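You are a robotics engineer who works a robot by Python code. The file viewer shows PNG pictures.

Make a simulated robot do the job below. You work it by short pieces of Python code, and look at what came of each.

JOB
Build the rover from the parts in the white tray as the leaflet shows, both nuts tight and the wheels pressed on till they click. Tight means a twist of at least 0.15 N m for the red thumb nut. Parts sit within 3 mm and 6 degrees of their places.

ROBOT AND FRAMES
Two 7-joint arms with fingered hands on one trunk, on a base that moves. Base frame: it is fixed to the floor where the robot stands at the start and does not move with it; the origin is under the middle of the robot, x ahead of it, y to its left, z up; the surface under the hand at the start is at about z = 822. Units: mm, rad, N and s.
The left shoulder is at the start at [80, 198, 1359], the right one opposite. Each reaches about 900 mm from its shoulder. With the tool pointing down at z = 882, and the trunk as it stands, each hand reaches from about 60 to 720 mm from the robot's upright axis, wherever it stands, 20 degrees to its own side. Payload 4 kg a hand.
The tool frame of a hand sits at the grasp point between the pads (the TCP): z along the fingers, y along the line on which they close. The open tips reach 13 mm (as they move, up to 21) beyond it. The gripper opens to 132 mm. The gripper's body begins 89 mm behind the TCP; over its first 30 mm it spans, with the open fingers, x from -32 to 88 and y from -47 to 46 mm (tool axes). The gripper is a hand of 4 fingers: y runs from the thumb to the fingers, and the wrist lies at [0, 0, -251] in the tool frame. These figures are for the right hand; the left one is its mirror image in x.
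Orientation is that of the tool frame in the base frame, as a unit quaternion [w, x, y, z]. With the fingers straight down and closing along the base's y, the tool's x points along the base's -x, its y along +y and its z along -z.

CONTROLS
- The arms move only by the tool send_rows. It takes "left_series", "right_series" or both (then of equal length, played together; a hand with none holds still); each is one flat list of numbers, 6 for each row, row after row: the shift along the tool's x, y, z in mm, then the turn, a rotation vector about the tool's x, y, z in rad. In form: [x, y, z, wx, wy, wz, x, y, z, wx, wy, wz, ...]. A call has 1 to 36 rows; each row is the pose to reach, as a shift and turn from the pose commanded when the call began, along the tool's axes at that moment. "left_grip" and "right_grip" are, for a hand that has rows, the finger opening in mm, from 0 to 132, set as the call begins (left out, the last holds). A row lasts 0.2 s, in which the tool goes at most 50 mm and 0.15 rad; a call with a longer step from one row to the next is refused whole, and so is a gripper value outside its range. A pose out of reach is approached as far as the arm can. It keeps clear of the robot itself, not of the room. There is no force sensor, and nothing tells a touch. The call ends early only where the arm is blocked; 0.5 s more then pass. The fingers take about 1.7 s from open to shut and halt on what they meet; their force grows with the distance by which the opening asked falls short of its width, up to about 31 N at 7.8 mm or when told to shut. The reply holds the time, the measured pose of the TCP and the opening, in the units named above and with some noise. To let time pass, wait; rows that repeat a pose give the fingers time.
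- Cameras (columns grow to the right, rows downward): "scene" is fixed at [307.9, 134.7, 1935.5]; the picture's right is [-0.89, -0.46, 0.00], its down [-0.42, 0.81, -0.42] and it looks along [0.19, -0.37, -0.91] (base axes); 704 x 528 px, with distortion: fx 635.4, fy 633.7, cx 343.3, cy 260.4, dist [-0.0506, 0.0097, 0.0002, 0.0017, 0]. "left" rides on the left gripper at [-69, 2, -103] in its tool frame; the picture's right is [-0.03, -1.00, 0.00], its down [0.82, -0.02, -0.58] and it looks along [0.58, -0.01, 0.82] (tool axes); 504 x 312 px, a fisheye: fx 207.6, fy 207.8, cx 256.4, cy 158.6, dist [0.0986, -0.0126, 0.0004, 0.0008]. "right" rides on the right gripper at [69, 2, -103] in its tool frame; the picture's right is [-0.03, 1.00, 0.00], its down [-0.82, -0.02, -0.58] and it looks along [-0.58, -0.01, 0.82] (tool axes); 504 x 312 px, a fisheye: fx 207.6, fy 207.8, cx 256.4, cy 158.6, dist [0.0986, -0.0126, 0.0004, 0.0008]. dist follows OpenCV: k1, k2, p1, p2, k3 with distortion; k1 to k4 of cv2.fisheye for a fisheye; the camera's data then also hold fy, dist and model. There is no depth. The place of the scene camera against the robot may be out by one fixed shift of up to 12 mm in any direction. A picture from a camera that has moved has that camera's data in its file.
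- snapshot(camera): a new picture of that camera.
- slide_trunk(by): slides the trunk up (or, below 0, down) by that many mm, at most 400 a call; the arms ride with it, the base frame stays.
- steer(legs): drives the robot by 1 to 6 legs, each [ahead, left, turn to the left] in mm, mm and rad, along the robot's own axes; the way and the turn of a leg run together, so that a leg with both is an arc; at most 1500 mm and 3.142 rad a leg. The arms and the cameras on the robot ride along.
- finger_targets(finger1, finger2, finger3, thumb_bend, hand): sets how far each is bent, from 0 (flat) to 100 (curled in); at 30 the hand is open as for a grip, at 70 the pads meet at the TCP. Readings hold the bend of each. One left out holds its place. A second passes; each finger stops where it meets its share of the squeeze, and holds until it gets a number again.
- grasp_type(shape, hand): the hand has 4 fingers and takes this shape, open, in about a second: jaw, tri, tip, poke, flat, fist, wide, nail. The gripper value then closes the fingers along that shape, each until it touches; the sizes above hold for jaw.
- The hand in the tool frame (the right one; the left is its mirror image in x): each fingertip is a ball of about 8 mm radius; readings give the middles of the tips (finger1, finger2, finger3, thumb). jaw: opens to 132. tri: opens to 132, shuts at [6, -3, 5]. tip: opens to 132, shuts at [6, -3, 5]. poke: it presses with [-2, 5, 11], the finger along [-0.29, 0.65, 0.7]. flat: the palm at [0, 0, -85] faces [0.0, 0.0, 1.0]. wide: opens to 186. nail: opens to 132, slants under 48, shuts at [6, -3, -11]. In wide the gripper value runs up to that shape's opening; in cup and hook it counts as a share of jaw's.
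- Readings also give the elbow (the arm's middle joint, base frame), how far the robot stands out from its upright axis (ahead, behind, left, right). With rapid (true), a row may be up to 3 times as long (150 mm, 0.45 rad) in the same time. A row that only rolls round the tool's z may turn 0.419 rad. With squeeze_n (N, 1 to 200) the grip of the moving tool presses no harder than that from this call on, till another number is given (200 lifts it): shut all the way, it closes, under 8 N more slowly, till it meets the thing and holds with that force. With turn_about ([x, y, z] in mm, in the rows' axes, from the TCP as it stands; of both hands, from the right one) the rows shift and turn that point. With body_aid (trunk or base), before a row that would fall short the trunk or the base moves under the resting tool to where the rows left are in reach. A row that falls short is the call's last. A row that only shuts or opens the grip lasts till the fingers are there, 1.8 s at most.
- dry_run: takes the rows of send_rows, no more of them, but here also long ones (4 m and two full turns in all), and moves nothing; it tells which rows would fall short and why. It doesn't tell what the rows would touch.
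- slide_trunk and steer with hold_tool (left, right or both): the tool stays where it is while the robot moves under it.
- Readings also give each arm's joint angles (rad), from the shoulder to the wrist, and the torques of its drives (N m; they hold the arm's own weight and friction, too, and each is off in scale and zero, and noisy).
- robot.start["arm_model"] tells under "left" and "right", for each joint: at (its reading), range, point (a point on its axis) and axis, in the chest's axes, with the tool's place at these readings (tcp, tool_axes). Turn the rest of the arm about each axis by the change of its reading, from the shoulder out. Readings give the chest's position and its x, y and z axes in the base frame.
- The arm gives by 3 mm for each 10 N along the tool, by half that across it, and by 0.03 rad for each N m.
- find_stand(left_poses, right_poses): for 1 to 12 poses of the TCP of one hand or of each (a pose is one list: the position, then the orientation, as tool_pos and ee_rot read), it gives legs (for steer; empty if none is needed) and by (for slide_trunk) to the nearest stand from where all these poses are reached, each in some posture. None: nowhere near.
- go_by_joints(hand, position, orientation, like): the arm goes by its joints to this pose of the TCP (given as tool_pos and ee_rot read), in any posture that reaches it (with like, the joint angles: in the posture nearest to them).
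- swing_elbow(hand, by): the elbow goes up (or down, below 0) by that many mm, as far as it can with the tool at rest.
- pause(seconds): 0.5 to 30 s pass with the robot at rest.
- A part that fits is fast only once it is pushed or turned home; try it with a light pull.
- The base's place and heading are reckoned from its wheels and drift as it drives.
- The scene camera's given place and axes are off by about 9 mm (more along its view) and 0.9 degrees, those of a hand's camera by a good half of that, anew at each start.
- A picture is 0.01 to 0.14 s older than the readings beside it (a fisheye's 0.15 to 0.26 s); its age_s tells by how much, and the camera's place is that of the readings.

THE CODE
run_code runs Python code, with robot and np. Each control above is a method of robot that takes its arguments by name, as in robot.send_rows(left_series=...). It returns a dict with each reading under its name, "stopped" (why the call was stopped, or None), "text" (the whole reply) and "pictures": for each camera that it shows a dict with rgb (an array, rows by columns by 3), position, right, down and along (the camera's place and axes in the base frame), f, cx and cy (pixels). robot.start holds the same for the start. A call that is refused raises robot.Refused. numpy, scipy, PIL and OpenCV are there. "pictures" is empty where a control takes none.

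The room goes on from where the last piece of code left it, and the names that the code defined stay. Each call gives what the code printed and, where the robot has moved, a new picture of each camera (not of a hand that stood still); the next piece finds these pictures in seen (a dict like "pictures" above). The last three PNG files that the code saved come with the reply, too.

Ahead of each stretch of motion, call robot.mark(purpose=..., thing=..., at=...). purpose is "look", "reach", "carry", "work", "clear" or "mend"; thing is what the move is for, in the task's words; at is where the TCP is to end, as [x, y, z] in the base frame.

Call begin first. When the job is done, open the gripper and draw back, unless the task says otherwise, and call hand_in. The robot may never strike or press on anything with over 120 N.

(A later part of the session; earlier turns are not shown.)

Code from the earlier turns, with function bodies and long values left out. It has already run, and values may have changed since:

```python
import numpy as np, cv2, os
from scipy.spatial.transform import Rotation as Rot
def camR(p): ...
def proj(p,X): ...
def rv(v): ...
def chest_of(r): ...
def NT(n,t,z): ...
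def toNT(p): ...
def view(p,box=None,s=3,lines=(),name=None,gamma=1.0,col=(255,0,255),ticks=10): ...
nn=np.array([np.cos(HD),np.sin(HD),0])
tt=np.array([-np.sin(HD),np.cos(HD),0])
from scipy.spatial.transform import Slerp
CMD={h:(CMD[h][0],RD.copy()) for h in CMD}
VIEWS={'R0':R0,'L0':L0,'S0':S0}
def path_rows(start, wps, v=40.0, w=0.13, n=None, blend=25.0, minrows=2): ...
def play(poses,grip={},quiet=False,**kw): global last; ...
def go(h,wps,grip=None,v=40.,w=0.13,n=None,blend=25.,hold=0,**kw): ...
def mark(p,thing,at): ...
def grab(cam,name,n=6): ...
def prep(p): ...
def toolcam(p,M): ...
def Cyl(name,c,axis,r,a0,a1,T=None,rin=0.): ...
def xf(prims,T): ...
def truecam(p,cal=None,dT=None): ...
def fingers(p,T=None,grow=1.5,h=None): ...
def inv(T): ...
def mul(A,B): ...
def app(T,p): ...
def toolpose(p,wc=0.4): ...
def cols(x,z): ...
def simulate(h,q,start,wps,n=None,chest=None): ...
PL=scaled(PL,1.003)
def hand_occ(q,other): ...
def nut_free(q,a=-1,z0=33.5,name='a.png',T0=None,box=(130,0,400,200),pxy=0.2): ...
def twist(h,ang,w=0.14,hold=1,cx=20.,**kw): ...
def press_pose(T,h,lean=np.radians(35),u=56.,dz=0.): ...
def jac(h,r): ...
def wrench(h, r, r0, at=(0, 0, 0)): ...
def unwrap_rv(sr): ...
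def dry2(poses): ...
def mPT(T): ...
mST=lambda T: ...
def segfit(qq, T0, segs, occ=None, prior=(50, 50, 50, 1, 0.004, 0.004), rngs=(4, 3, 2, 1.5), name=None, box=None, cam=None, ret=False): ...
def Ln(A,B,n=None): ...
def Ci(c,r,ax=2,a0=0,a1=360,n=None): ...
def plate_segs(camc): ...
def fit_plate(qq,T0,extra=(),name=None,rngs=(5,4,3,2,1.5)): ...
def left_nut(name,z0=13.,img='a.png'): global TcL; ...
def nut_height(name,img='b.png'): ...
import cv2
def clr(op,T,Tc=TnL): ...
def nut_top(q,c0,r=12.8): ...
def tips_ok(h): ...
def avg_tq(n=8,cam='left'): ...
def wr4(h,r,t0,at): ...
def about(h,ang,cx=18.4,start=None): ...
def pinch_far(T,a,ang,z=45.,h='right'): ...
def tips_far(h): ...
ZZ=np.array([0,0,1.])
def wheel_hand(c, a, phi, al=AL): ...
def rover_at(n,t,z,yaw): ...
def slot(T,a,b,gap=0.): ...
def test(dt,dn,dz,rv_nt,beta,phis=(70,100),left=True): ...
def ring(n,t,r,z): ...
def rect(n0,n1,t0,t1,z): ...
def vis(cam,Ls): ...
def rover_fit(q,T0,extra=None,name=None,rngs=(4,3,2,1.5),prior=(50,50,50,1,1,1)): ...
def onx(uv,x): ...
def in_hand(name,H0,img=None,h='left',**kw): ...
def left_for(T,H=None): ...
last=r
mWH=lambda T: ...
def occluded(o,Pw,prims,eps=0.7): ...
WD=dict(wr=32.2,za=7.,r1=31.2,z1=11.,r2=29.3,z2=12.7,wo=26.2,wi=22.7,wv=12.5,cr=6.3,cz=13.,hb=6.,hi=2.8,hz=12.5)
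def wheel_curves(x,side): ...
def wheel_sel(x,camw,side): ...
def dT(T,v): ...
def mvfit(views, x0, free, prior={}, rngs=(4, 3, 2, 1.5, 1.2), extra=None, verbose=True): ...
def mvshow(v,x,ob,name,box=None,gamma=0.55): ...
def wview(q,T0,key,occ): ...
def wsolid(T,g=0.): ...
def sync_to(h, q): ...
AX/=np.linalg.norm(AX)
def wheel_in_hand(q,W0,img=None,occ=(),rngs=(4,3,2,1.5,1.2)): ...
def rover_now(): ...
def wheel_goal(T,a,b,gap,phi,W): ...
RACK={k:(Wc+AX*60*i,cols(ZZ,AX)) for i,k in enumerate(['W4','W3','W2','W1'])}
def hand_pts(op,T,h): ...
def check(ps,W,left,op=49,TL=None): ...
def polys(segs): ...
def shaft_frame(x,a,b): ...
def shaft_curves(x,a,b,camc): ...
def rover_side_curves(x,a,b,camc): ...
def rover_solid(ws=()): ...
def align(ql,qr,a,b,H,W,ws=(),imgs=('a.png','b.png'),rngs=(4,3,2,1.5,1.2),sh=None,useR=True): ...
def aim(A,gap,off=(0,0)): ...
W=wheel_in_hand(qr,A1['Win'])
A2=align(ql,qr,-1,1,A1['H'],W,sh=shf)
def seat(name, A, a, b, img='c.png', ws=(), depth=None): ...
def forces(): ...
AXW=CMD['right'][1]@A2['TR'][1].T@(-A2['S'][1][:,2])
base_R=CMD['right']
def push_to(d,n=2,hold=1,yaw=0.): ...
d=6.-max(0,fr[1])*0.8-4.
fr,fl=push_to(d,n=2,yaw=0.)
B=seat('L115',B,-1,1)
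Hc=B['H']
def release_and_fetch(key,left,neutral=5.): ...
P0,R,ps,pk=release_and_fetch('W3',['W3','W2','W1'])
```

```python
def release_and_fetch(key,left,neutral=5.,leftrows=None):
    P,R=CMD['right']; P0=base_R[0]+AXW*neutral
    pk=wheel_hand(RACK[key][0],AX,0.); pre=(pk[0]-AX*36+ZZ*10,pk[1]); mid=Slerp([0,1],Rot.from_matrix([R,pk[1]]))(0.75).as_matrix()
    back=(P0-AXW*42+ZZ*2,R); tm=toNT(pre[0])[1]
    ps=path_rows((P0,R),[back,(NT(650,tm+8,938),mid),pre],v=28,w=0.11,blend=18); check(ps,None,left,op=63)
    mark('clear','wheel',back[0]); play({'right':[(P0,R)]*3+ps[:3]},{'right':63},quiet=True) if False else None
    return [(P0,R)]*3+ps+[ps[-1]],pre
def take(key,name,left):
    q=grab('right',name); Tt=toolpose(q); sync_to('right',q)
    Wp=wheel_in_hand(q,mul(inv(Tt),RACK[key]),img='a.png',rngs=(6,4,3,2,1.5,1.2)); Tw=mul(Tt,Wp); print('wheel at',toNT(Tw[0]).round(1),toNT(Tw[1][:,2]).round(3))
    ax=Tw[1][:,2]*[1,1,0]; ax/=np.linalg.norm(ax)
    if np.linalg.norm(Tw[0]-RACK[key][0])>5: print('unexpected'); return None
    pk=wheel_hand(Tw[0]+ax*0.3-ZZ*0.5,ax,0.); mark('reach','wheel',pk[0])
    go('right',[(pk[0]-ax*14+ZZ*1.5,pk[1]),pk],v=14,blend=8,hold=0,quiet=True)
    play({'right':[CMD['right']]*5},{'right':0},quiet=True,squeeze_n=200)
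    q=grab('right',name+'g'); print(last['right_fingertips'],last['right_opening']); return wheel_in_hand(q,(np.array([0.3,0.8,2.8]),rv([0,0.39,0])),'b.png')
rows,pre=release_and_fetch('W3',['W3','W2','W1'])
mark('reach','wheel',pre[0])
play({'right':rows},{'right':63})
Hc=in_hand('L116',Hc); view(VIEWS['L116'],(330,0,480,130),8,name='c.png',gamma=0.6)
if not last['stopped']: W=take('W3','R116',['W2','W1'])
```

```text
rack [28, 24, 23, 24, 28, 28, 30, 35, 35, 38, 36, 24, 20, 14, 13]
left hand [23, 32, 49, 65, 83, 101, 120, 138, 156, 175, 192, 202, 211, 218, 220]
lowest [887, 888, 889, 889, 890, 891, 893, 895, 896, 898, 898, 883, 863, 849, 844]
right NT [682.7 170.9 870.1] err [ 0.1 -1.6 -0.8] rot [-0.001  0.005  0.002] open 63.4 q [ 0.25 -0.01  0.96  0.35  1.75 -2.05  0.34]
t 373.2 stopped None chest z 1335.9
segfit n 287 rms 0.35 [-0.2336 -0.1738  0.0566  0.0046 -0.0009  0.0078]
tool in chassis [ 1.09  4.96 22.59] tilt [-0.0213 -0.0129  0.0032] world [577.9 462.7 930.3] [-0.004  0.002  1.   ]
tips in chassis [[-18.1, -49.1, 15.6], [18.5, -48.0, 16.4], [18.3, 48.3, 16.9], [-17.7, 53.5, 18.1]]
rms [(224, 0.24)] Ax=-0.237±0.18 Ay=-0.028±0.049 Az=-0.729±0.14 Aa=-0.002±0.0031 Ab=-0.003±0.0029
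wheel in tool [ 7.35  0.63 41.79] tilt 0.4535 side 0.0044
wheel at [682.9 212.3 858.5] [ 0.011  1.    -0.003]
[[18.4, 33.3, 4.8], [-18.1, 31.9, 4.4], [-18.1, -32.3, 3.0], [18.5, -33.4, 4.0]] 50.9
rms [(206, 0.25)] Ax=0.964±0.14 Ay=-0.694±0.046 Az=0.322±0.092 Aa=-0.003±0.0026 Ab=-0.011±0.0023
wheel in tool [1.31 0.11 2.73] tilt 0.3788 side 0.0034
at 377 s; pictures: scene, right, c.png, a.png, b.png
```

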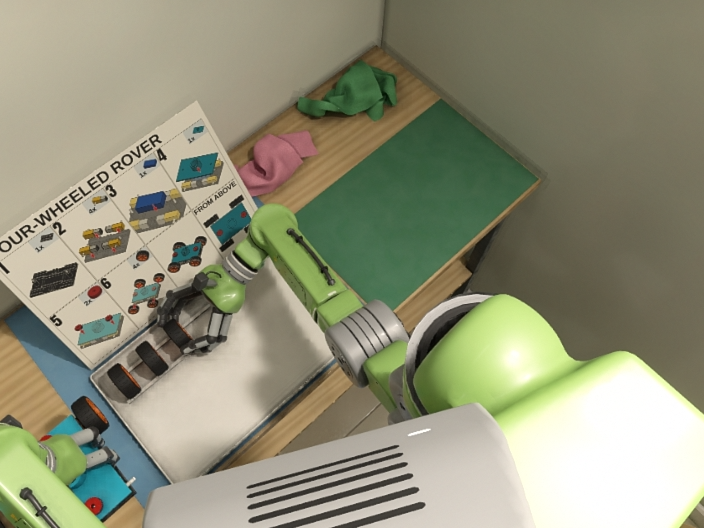

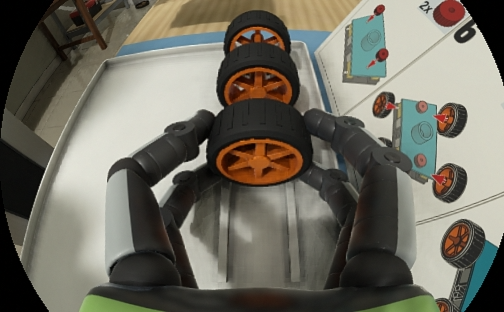

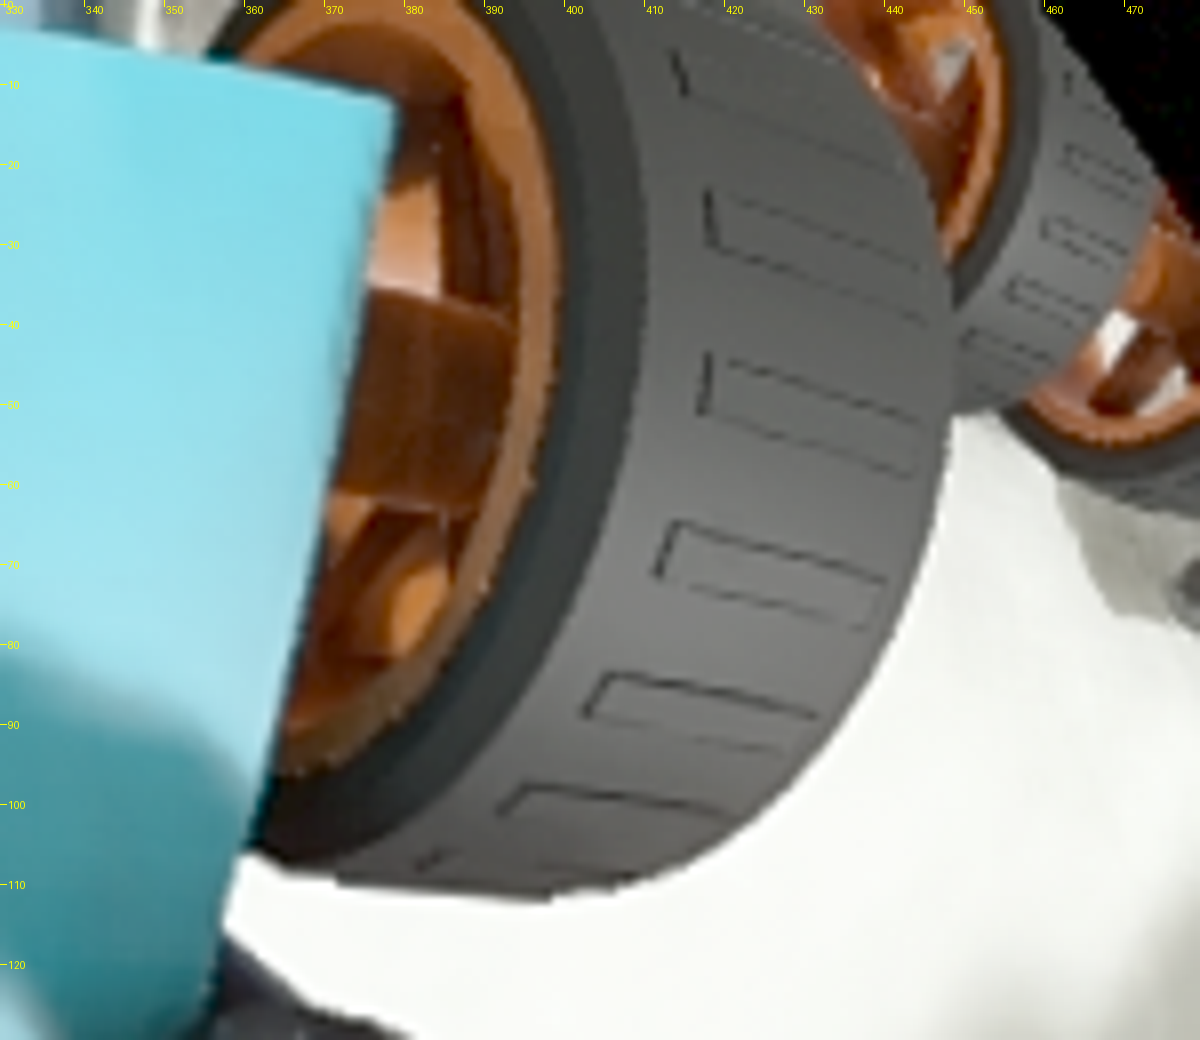

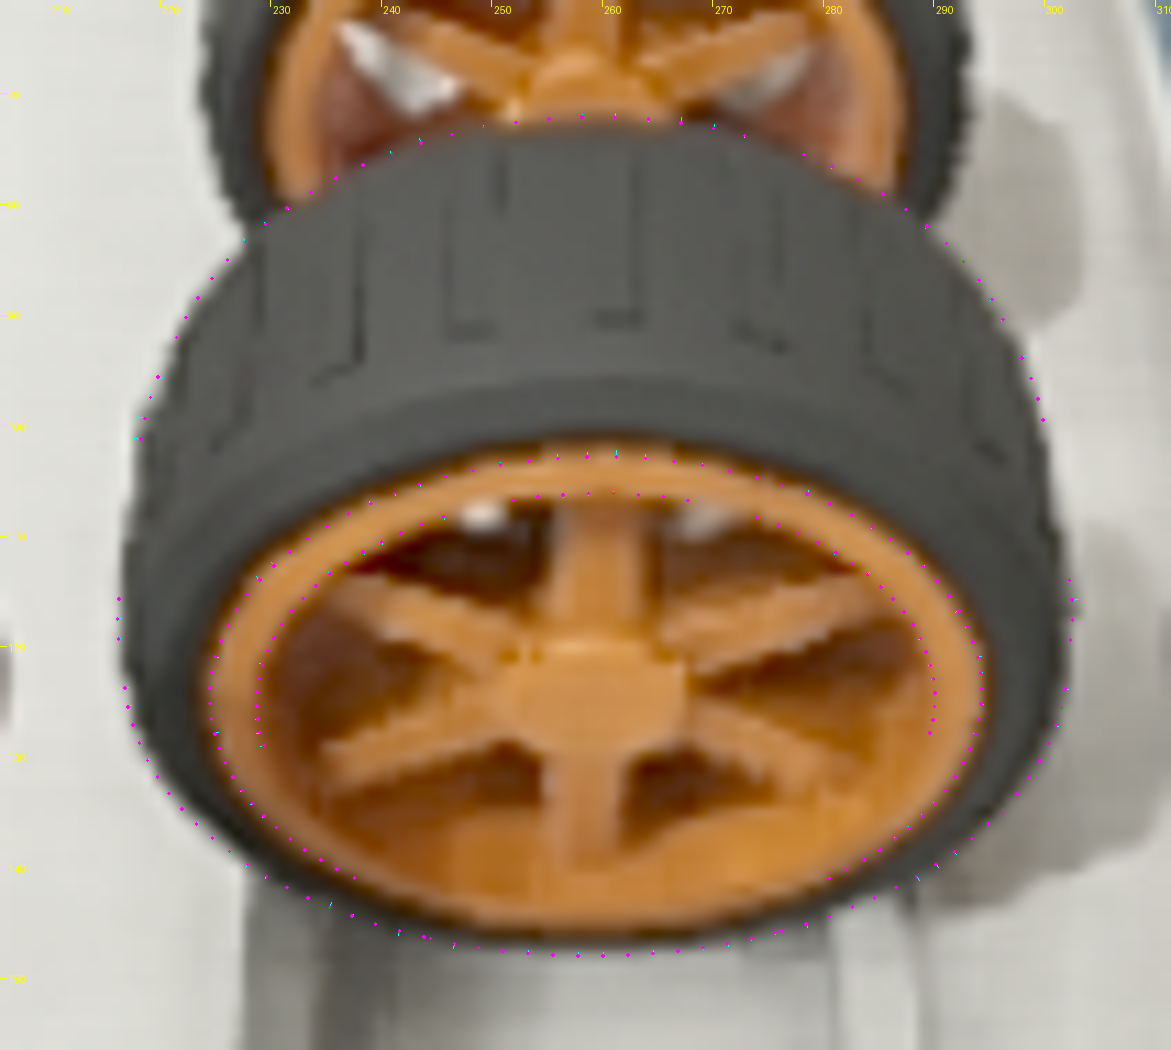

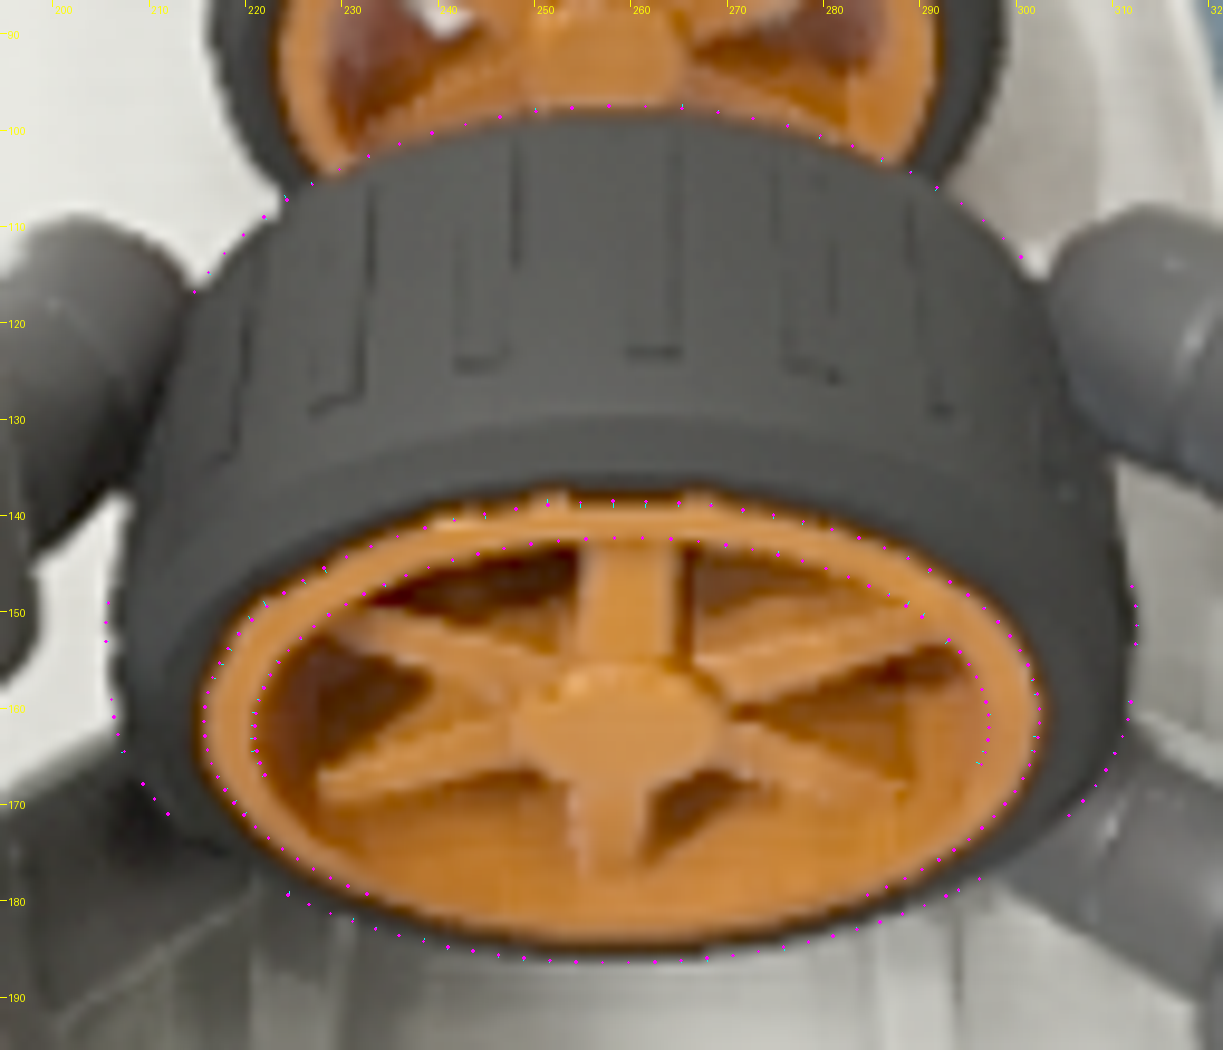

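```python
Wp=(W[0],W[1]@rv([0,-0.025,0]))   # it settles a little on the way
T=rover_now()
for ph in(80,90,100,110):
    print(ph); check([wheel_goal(T,1,1,g_,np.radians(ph),Wp) for g_ in(10,0,-6)],None,[],op=51); 
PH=np.radians(95)
so=wheel_goal(T,1,1,46,PH,Wp); fin=wheel_goal(T,1,1,0,PH,Wp); P,R=CMD['right']
mid=Slerp([0,1],Rot.from_matrix([R,so[1]]))(0.3).as_matrix()
wps=[(P+ZZ*48-nn*4,R),(NT(615,240,945),mid),so]
ps=path_rows(CMD['right'],wps,v=28,w=0.125,blend=25); check(ps+[fin],W,['W2','W1'])
qs,e,m_=simulate('right',last['right_joint angles'],CMD['right'],wps+[fin],chest=chest_of(last)); print(qs[-1].round(2),e,m_.round(2),toNT(so[0]))
dry2({'right':ps+path_rows(so,[fin,(fin[0]+tt*15,fin[1])])});
```

```text
80
rack [999, 999, 999]
left hand [9, 3, 1]
lowest [884, 884, 883]
90
rack [999, 999, 999]
left hand [14, 8, 6]
lowest [883, 883, 883]
100
rack [999, 999, 999]
left hand [18, 14, 12]
lowest [877, 877, 877]
110
rack [999, 999, 999]
left hand [24, 18, 16]
lowest [863, 863, 863]
rack [32, 36, 36, 30, 29, 35, 44, 51, 58, 66, 74, 82, 90, 97, 103, 109, 114, 115, 119]
left hand [190, 184, 175, 165, 154, 146, 138, 126, 114, 102, 92, 81, 69, 61, 55, 51, 46, 45, 11]
lowest [840, 860, 880, 887, 893, 898, 903, 901, 898, 895, 893, 890, 887, 885, 884, 883, 881, 881, 880]
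[-0.52 -0.68  0.57  1.48  2.06 -0.85 -1.76] 0.0006036228181373966 [1.34 0.32 0.44 0.35 0.8  0.86 1.24] [516.94111787 348.53401351 946.41731786]
every row is in reach
at 377 s; pictures: scene
```

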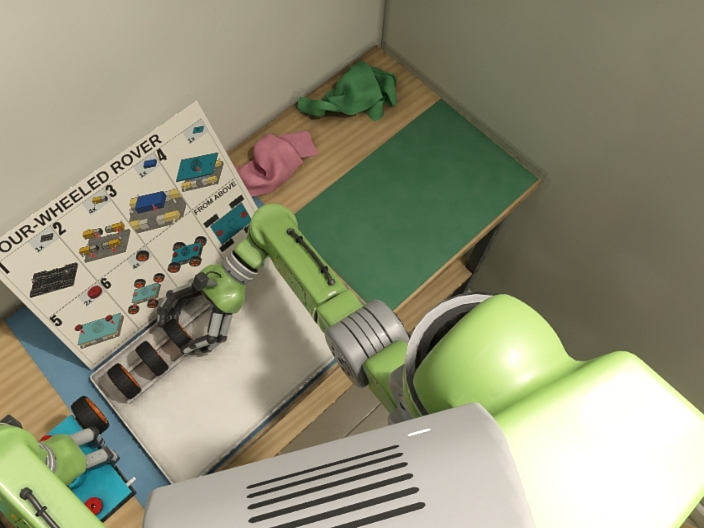

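```python
PH=np.radians(100); so=wheel_goal(T,1,1,46,PH,Wp); so=(so[0]+ZZ*0.8,so[1])
mid=Slerp([0,1],Rot.from_matrix([R,so[1]]))(0.3).as_matrix()
ps=path_rows(CMD['right'],[(P+ZZ*48-nn*4,R),(NT(615,240,945),mid),so],v=28,w=0.125,blend=25)
mark('carry','wheel',so[0]); play({'right':ps+[ps[-1]]*2})
qr=grab('right','R117'); ql=grab('left','L117'); FREE=dict(last)
W=wheel_in_hand(qr,Wp)
view(qr,(150,0,370,200),6,name='c.png',gamma=0.5)
A1=align(ql,qr,1,1,Hc,W,ws=[(-1,1)]); print('right tool by pictures minus by joints',(A1['TR'][0]-A1['kin'][0]).round(2),Rot.from_matrix(A1['TR'][1]@A1['kin'][1].T).as_rotvec().round(4))
```

```text
right NT [517.2 348.  947.2] err [ 0.3 -0.6 -0. ] rot [-0.001 -0.001 -0.   ] open 50.7 q [-0.3  -0.83  0.76  1.36  2.15 -1.15 -1.81]
t 381.6 stopped None chest z 1335.2
rms [(194, 0.25)] Ax=-0.014±0.14 Ay=0.089±0.047 Az=0.171±0.1 Aa=-0.001±0.0028 Ab=0.001±0.0025
wheel in tool [1.36 0.2  2.9 ] tilt 0.3543 side 0.0042
segfit n 289 rms 0.36 [-0.0205  0.0093  0.0683  0.0004 -0.0005  0.0015]
rms [(261, 0.26), (361, 0.27)] Lx=0.114±0.15 Ly=0.008±0.099 Lz=0.023±0.065 La=0.000±0.00085 Lb=-0.001±0.0013 Lc=0.000±0.00077 Wx=-2.409±0.8 Wy=-2.311±0.2 Wz=-2.391±0.49 Wa=0.007±0.0034 Wb=0.056±0.0099 Rx=-0.031±0.16 Ry=0.021±0.049 Rz=0.037±0.15 Ra=0.001±0.0028 Rb=0.002±0.0034 Rc=-0.019±0.011 su=0.251±0.4 sv=0.552±0.28 sz=-0.358±0.21 sa=-0.001±0.012 cv=-0.005±0.5 cz0=-0.358±0.21 srr=2.967±0.13 sr1=3.256±0.14 wo=25.698±0.059 wi=22.702±0.073 wv=12.382±0.1 hz=13.146±0.2
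bore from shaft tip: along 36.91, aside u -2.80 z 0.31; wheel axis error u 0.0558 z -0.0179 (shaft yaw -0.0014)
right tool by pictures minus by joints [-2.98  2.33 -1.77] [0.0167 0.0192 0.0558]
at 382 s; pictures: scene, right, c.png, a.png, b.png
```

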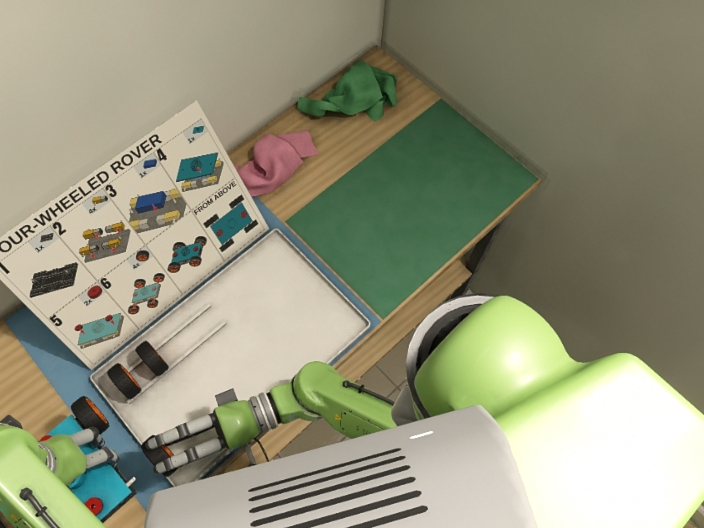

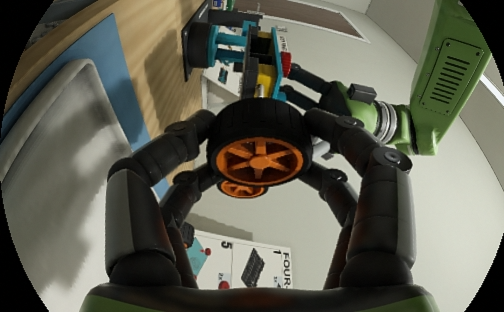

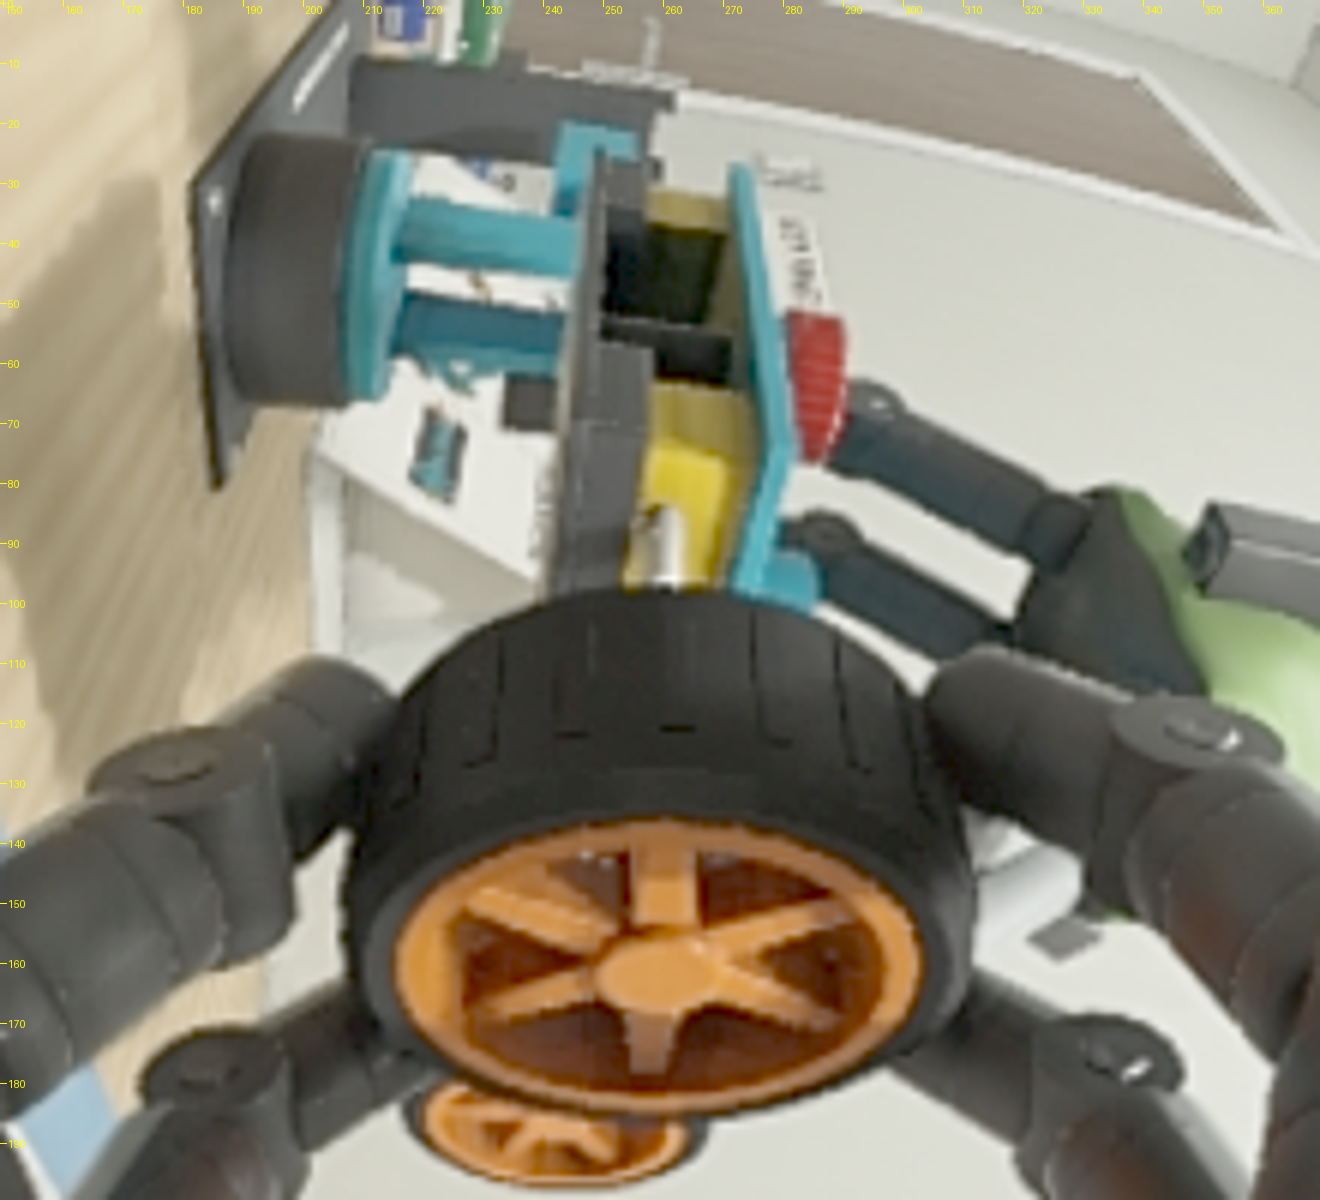

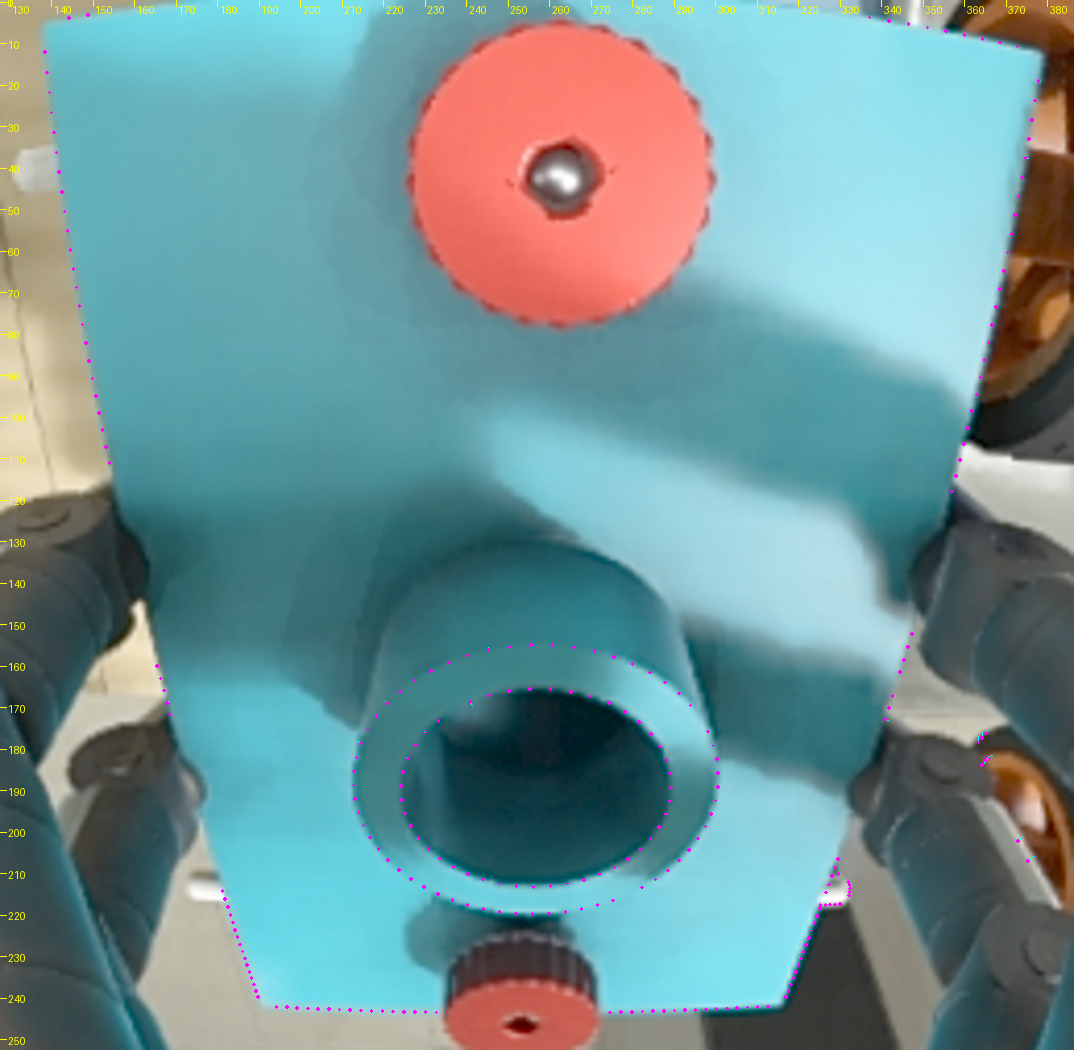

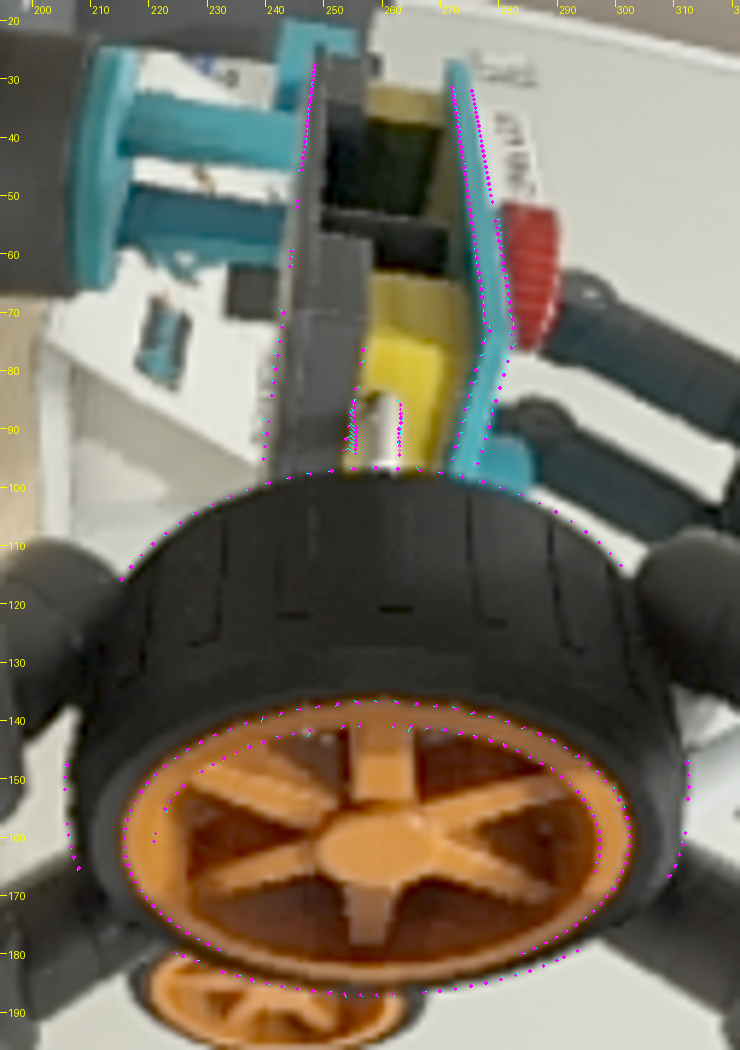

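```python
view(ql,(315,160,435,270),10,name='a.png',gamma=0.55)
I=view(qr,(232,15,300,105),13,name='b.png',gamma=0.55,ticks=5)
view(qr,(205,165,285,205),15,name='c.png',gamma=0.55,ticks=5)
```

```text
at 382 s; pictures: a.png, b.png, c.png
```

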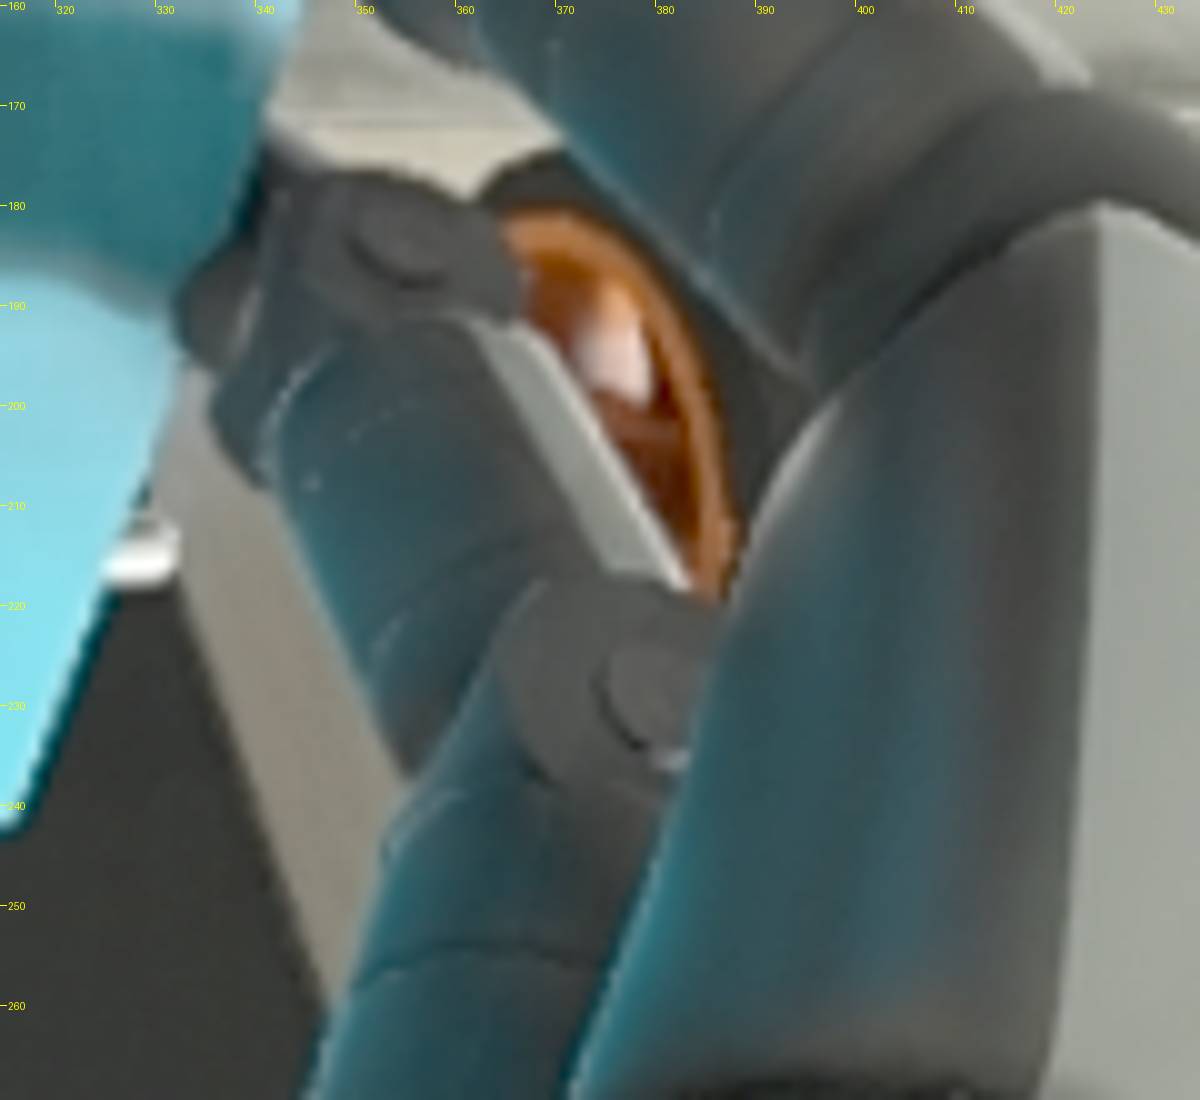

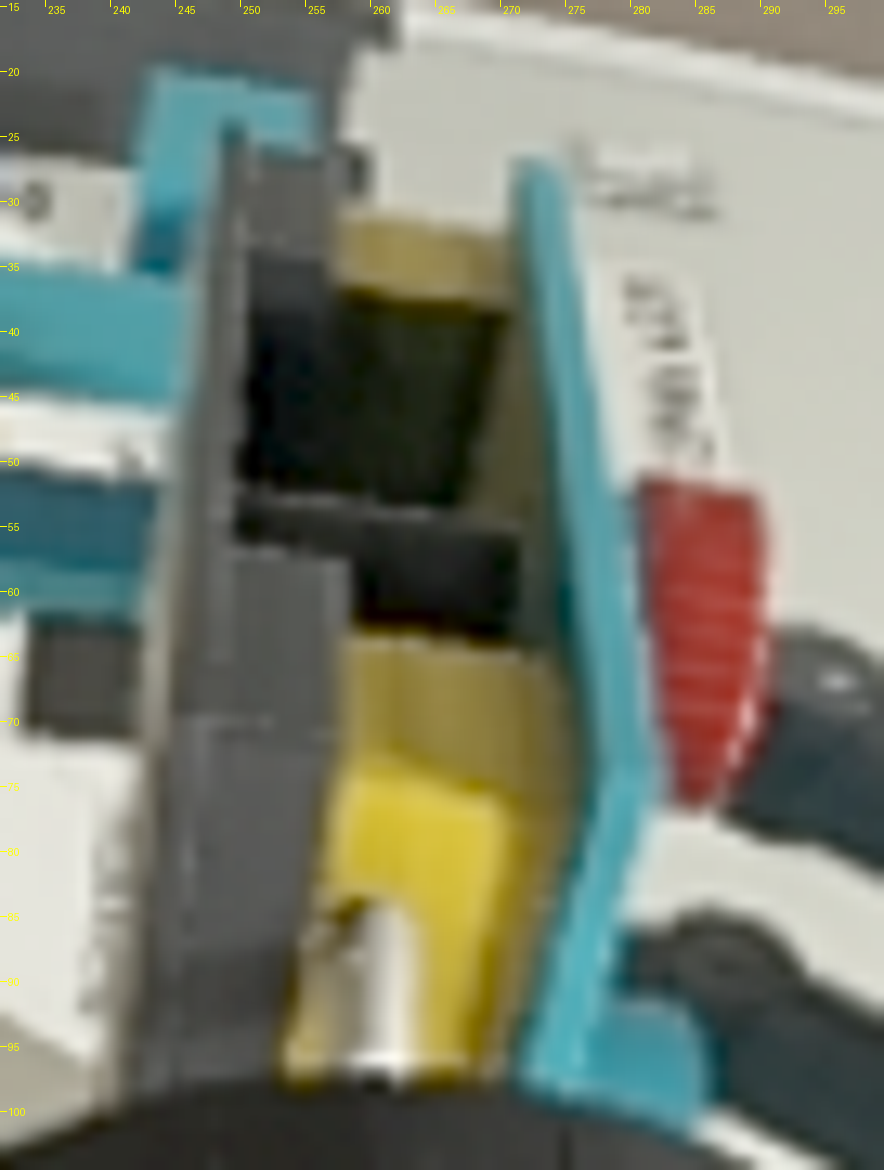

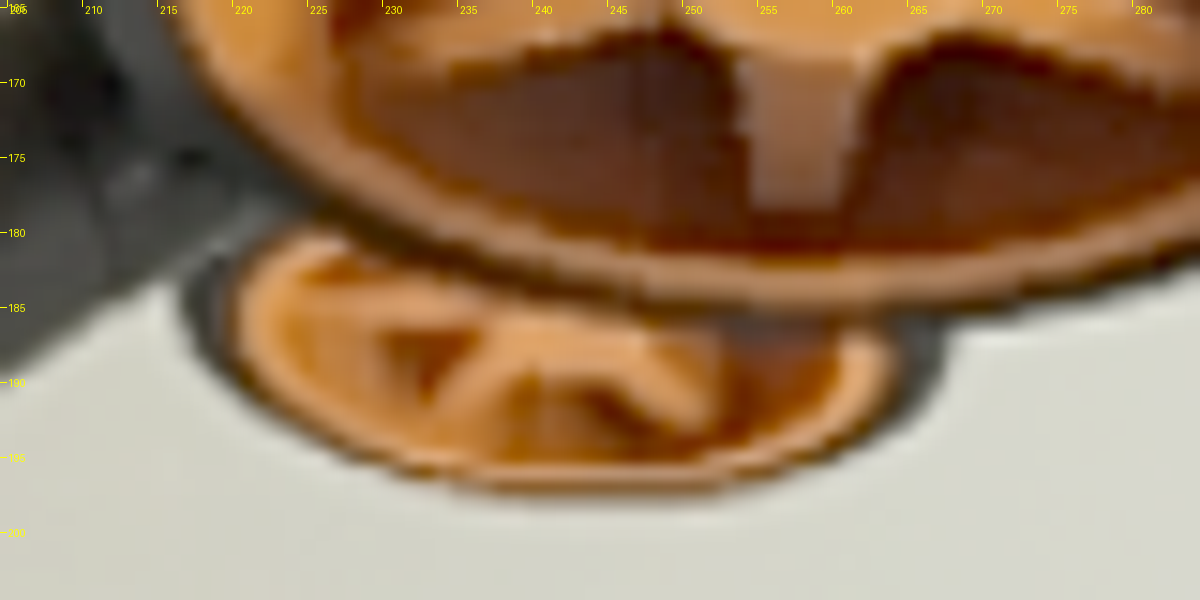

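```python
def align2(ql,qr,a,b,H,W,mounted=(),ws=(),polyL=None,imgs=('a.png','b.png'),rngs=(3,2,1.5,1.2,1.2),sh=None,shsd=None,kin=(1.5,0.008),start=None):
    TtL,TtR=toolpose(ql),toolpose(qr); Tch=rover_fit(ql,mul(TtL,H),rngs=(3,2,1.5)); I=inv(Tch)
    cl,cr=truecam(ql),truecam(qr); prep(cl); prep(cr); PL_=(np.array(cl['position']),camR(cl)); PR_=(np.array(cr['position']),camR(cr))
    K=mul(I,TtR); K=(K[0]+Tch[1].T@KOFF[0],rv(Tch[1].T@KOFF[1])@K[1]); K0=K if start is None else start
    CL=mul(I,PL_); CR=mul(K0,mul(inv(TtR),PR_)); W0=mul(K0,W); WinR=mul(inv(CR),W0)
    g=lambda x,k:[x[k+c] for c in'xyzabc']
    fL=lambda x:dT(CL,g(x,'L')); fW=lambda x:dT(W0,[x['W'+c] for c in'xyzab']+[0]); fR=lambda x:mul(dT(fW(x),g(x,'R')),inv(WinR))
    M0=[(np.array([ma*62.0,mb*67.3,15.3]),cols([0,0,1],[0,-mb,0])) for ma,mb in mounted]; fM=lambda x,i:dT(M0[i],[x['M%d'%i+c] for c in'xyzab']+[0])
    fTL=lambda x:mul(fL(x),mul(inv(PL_),TtL)); fTR=lambda x:mul(fR(x),mul(inv(PR_),TtR))
    def end_curves(c0):
        s=[]; L,W_=PL['pL'],PL['pW']
        if a*c0[0]>L:
            s.append(Ln((a*L,-b*W_,27.5),(a*L,-b*W_,30.1),4)); c=c0[:2]-[a*60,0]; az=np.arctan2(c[1],c[0]); d=np.arccos(12.9/np.linalg.norm(c))
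            for s_ in(1,-1): e=np.array([a*60+12.9*np.cos(az+s_*d),12.9*np.sin(az+s_*d)]); s.append(Ln((*e,41.),(*e,44.),3))
        return s
    def mk(cf,side,rc,c0,poly):
        def pf(x):
            P1,T1=polys(rc(x)+shaft_curves(x,a,b,c0)); Ps=[P1];Ts=[T1]; P2,T2=wheel_curves(x,side)
            for T in [fW(x)]+[fM(x,i) for i in range(len(M0))]: Ps.append(P2@T[1].T+T[0]); Ts.append(T2@T[1].T)
            return np.concatenate(Ps),np.concatenate(Ts)
        def mf(x,cam,P):
            o=np.array(cam['position']); Ts=[fW(x)]+[fM(x,i) for i in range(len(M0))]; ms=[wheel_sel(x,app(inv(T),o),side) for T in Ts]; n2=len(ms[0]); n1=len(P)-n2*len(ms)
            m0=np.concatenate([np.ones(n1,bool)]+ms); own=np.concatenate([np.full(n1,-1)]+[np.full(n2,i) for i in range(len(ms))])
            m=m0&~occluded(o,P,fingers(ql,T=fTL(x),grow=0.7,h='left')+fingers(qr,T=fTR(x),grow=0.7,h='right'),eps=-3)&~occluded(o,P,rover_solid(ws),eps=2.5)
            for i,T in enumerate(Ts): m&=~(occluded(o,P,xf([Cyl('w',(0,0,0),2,33.,-12.6,12.6)],T))&(own!=i))
            if poly is not None:
                ins=np.array([cv2.pointPolygonTest(np.float32(poly),(float(u),float(v)),False)>0 for u,v in proj(cam,P[own==0])]); m[own==0]=m0[own==0]&ins
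            return m
        return (cf,pf,mf)
    sL=plate_segs(CL[0]); eC=end_curves(CR[0])
    V=[mk(lambda x:toolcam(cl,fL(x)),1,lambda x:sL,CL[0],polyL),mk(lambda x:toolcam(cr,fR(x)),-1,lambda x:rover_side_curves(x,a,b,CR[0])+eC,CR[0],None)]
    Mk=['M%d'%i+c for i in range(len(M0)) for c in'xyzab']
    x0=dict(WD); x0.update({k+c:0. for k in'LRW' for c in'xyzabc'}); x0.update({k:0. for k in Mk}); x0.update(su=0,sv=0.4,sz=0.2,sa=0,srr=2.75,sr1=3.15,srt=2.3,cv=-0.3,cz0=0.3,wo=25.72,wi=22.77); x0.update(sh or {})
    free=['L'+c for c in'xyzabc']+['W'+c for c in'xyzab']+['R'+c for c in'xyzabc']+['su','sv','sz','sa','cv','cz0']+Mk
    pr={k:(x0[k],s) for k,s in dict(dict(su=0.6,sv=0.5,sz=0.3,sa=0.01,cv=0.4,cz0=0.4),**(shsd or {})).items()}; pr.update(Rc=(0,0.03)); pr.update({k:(0,0.02 if k[2] in'ab' else 0.8) for k in Mk})
    def ex(y): T=fTR(y); return np.r_[(T[0]-K[0])/kin[0],Rot.from_matrix(T[1]@K[1].T).as_rotvec()/kin[1]]
    x,obs=mvfit(V,x0,free,pr,rngs=rngs,extra=ex)
    for v,ob,nm in zip(V,obs,imgs or ()): mvshow(v,x,ob,nm)
    S=shaft_frame(x,a,b); Tw=fW(x); bore=app(Tw,np.array([0,0,x['hz']])); d=bore-app(S,np.array([0,0,15.5])); ax=S[1][:,2]; lat=d-ax*(d@ax)
    print('bore from shaft tip: along %.2f, aside u %.2f z %.2f; wheel axis error u %.4f z %.4f; hub face |v| %.2f'%(d@ax,lat[0],lat[2],Tw[1][0,2],Tw[1][2,2],abs(bore[1])),'| vs joints',(fTR(x)[0]-K[0]).round(1),Rot.from_matrix(fTR(x)[1]@K[1].T).as_rotvec().round(4))
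    return dict(x=x,S=S,W=Tw,TL=fTL(x),TR=fTR(x),H=inv(fTL(x)),Win=mul(inv(fTR(x)),Tw),Tch=Tch,V=V,obs=obs)
Rt=A2['Tch'][1]; KOFF=(Rt@np.array([-1.15,1.5,-1.05]),Rt@np.array([0.005,0.012,0.002]))
POLY=[(363,176),(370,173.5),(372,178),(387,198),(389,211),(384,217),(374,197),(367,188),(366,179)]
A1=align2(ql,qr,1,1,Hc,W,mounted=[(-1,1)],polyL=POLY,rngs=(4,3,2,1.5,1.2,1.2))
cam=A1['V'][1][0](A1['x']); view(cam,(245,72,285,105),30,name='c.png',gamma=0.8,ticks=5,lines=shaft_curves(A1['x'],1,1,np.array(cam['position']))+[(np.array([app(A1['W'],np.array([0,0,z])) for z in(13,40,70)]),(0,255,0))]);
```

```text
segfit n 289 rms 0.36 [-0.0205  0.0093  0.0683  0.0004 -0.0005  0.0015]
rms [(418, 0.25), (435, 0.26)] Lx=-0.010±0.14 Ly=-0.008±0.098 Lz=0.050±0.069 La=-0.000±0.00083 Lb=0.000±0.0013 Lc=-0.000±0.00075 Wx=1.610±0.24 Wy=-1.128±0.16 Wz=0.918±0.26 Wa=-0.002±0.0032 Wb=0.000±0.0034 Rx=0.007±0.13 Ry=0.030±0.047 Rz=0.004±0.097 Ra=0.001±0.0026 Rb=0.000±0.0024 Rc=-0.005±0.0017 su=0.054±0.36 sv=0.490±0.26 sz=0.095±0.17 sa=-0.000±0.0098 cv=-0.301±0.4 cz0=0.607±0.13 M0x=0.360±0.17 M0y=-0.393±0.1 M0z=-0.203±0.16 M0a=-0.006±0.0035 M0b=0.021±0.0033
bore from shaft tip: along 35.15, aside u -0.20 z -0.60; wheel axis error u 0.0045 z -0.0044; hub face |v| 98.54 | vs joints [ 1.4 -0.9 -1.4] [-0.0015  0.0049  0.0004]
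at 382 s; pictures: a.png, b.png, c.png
```

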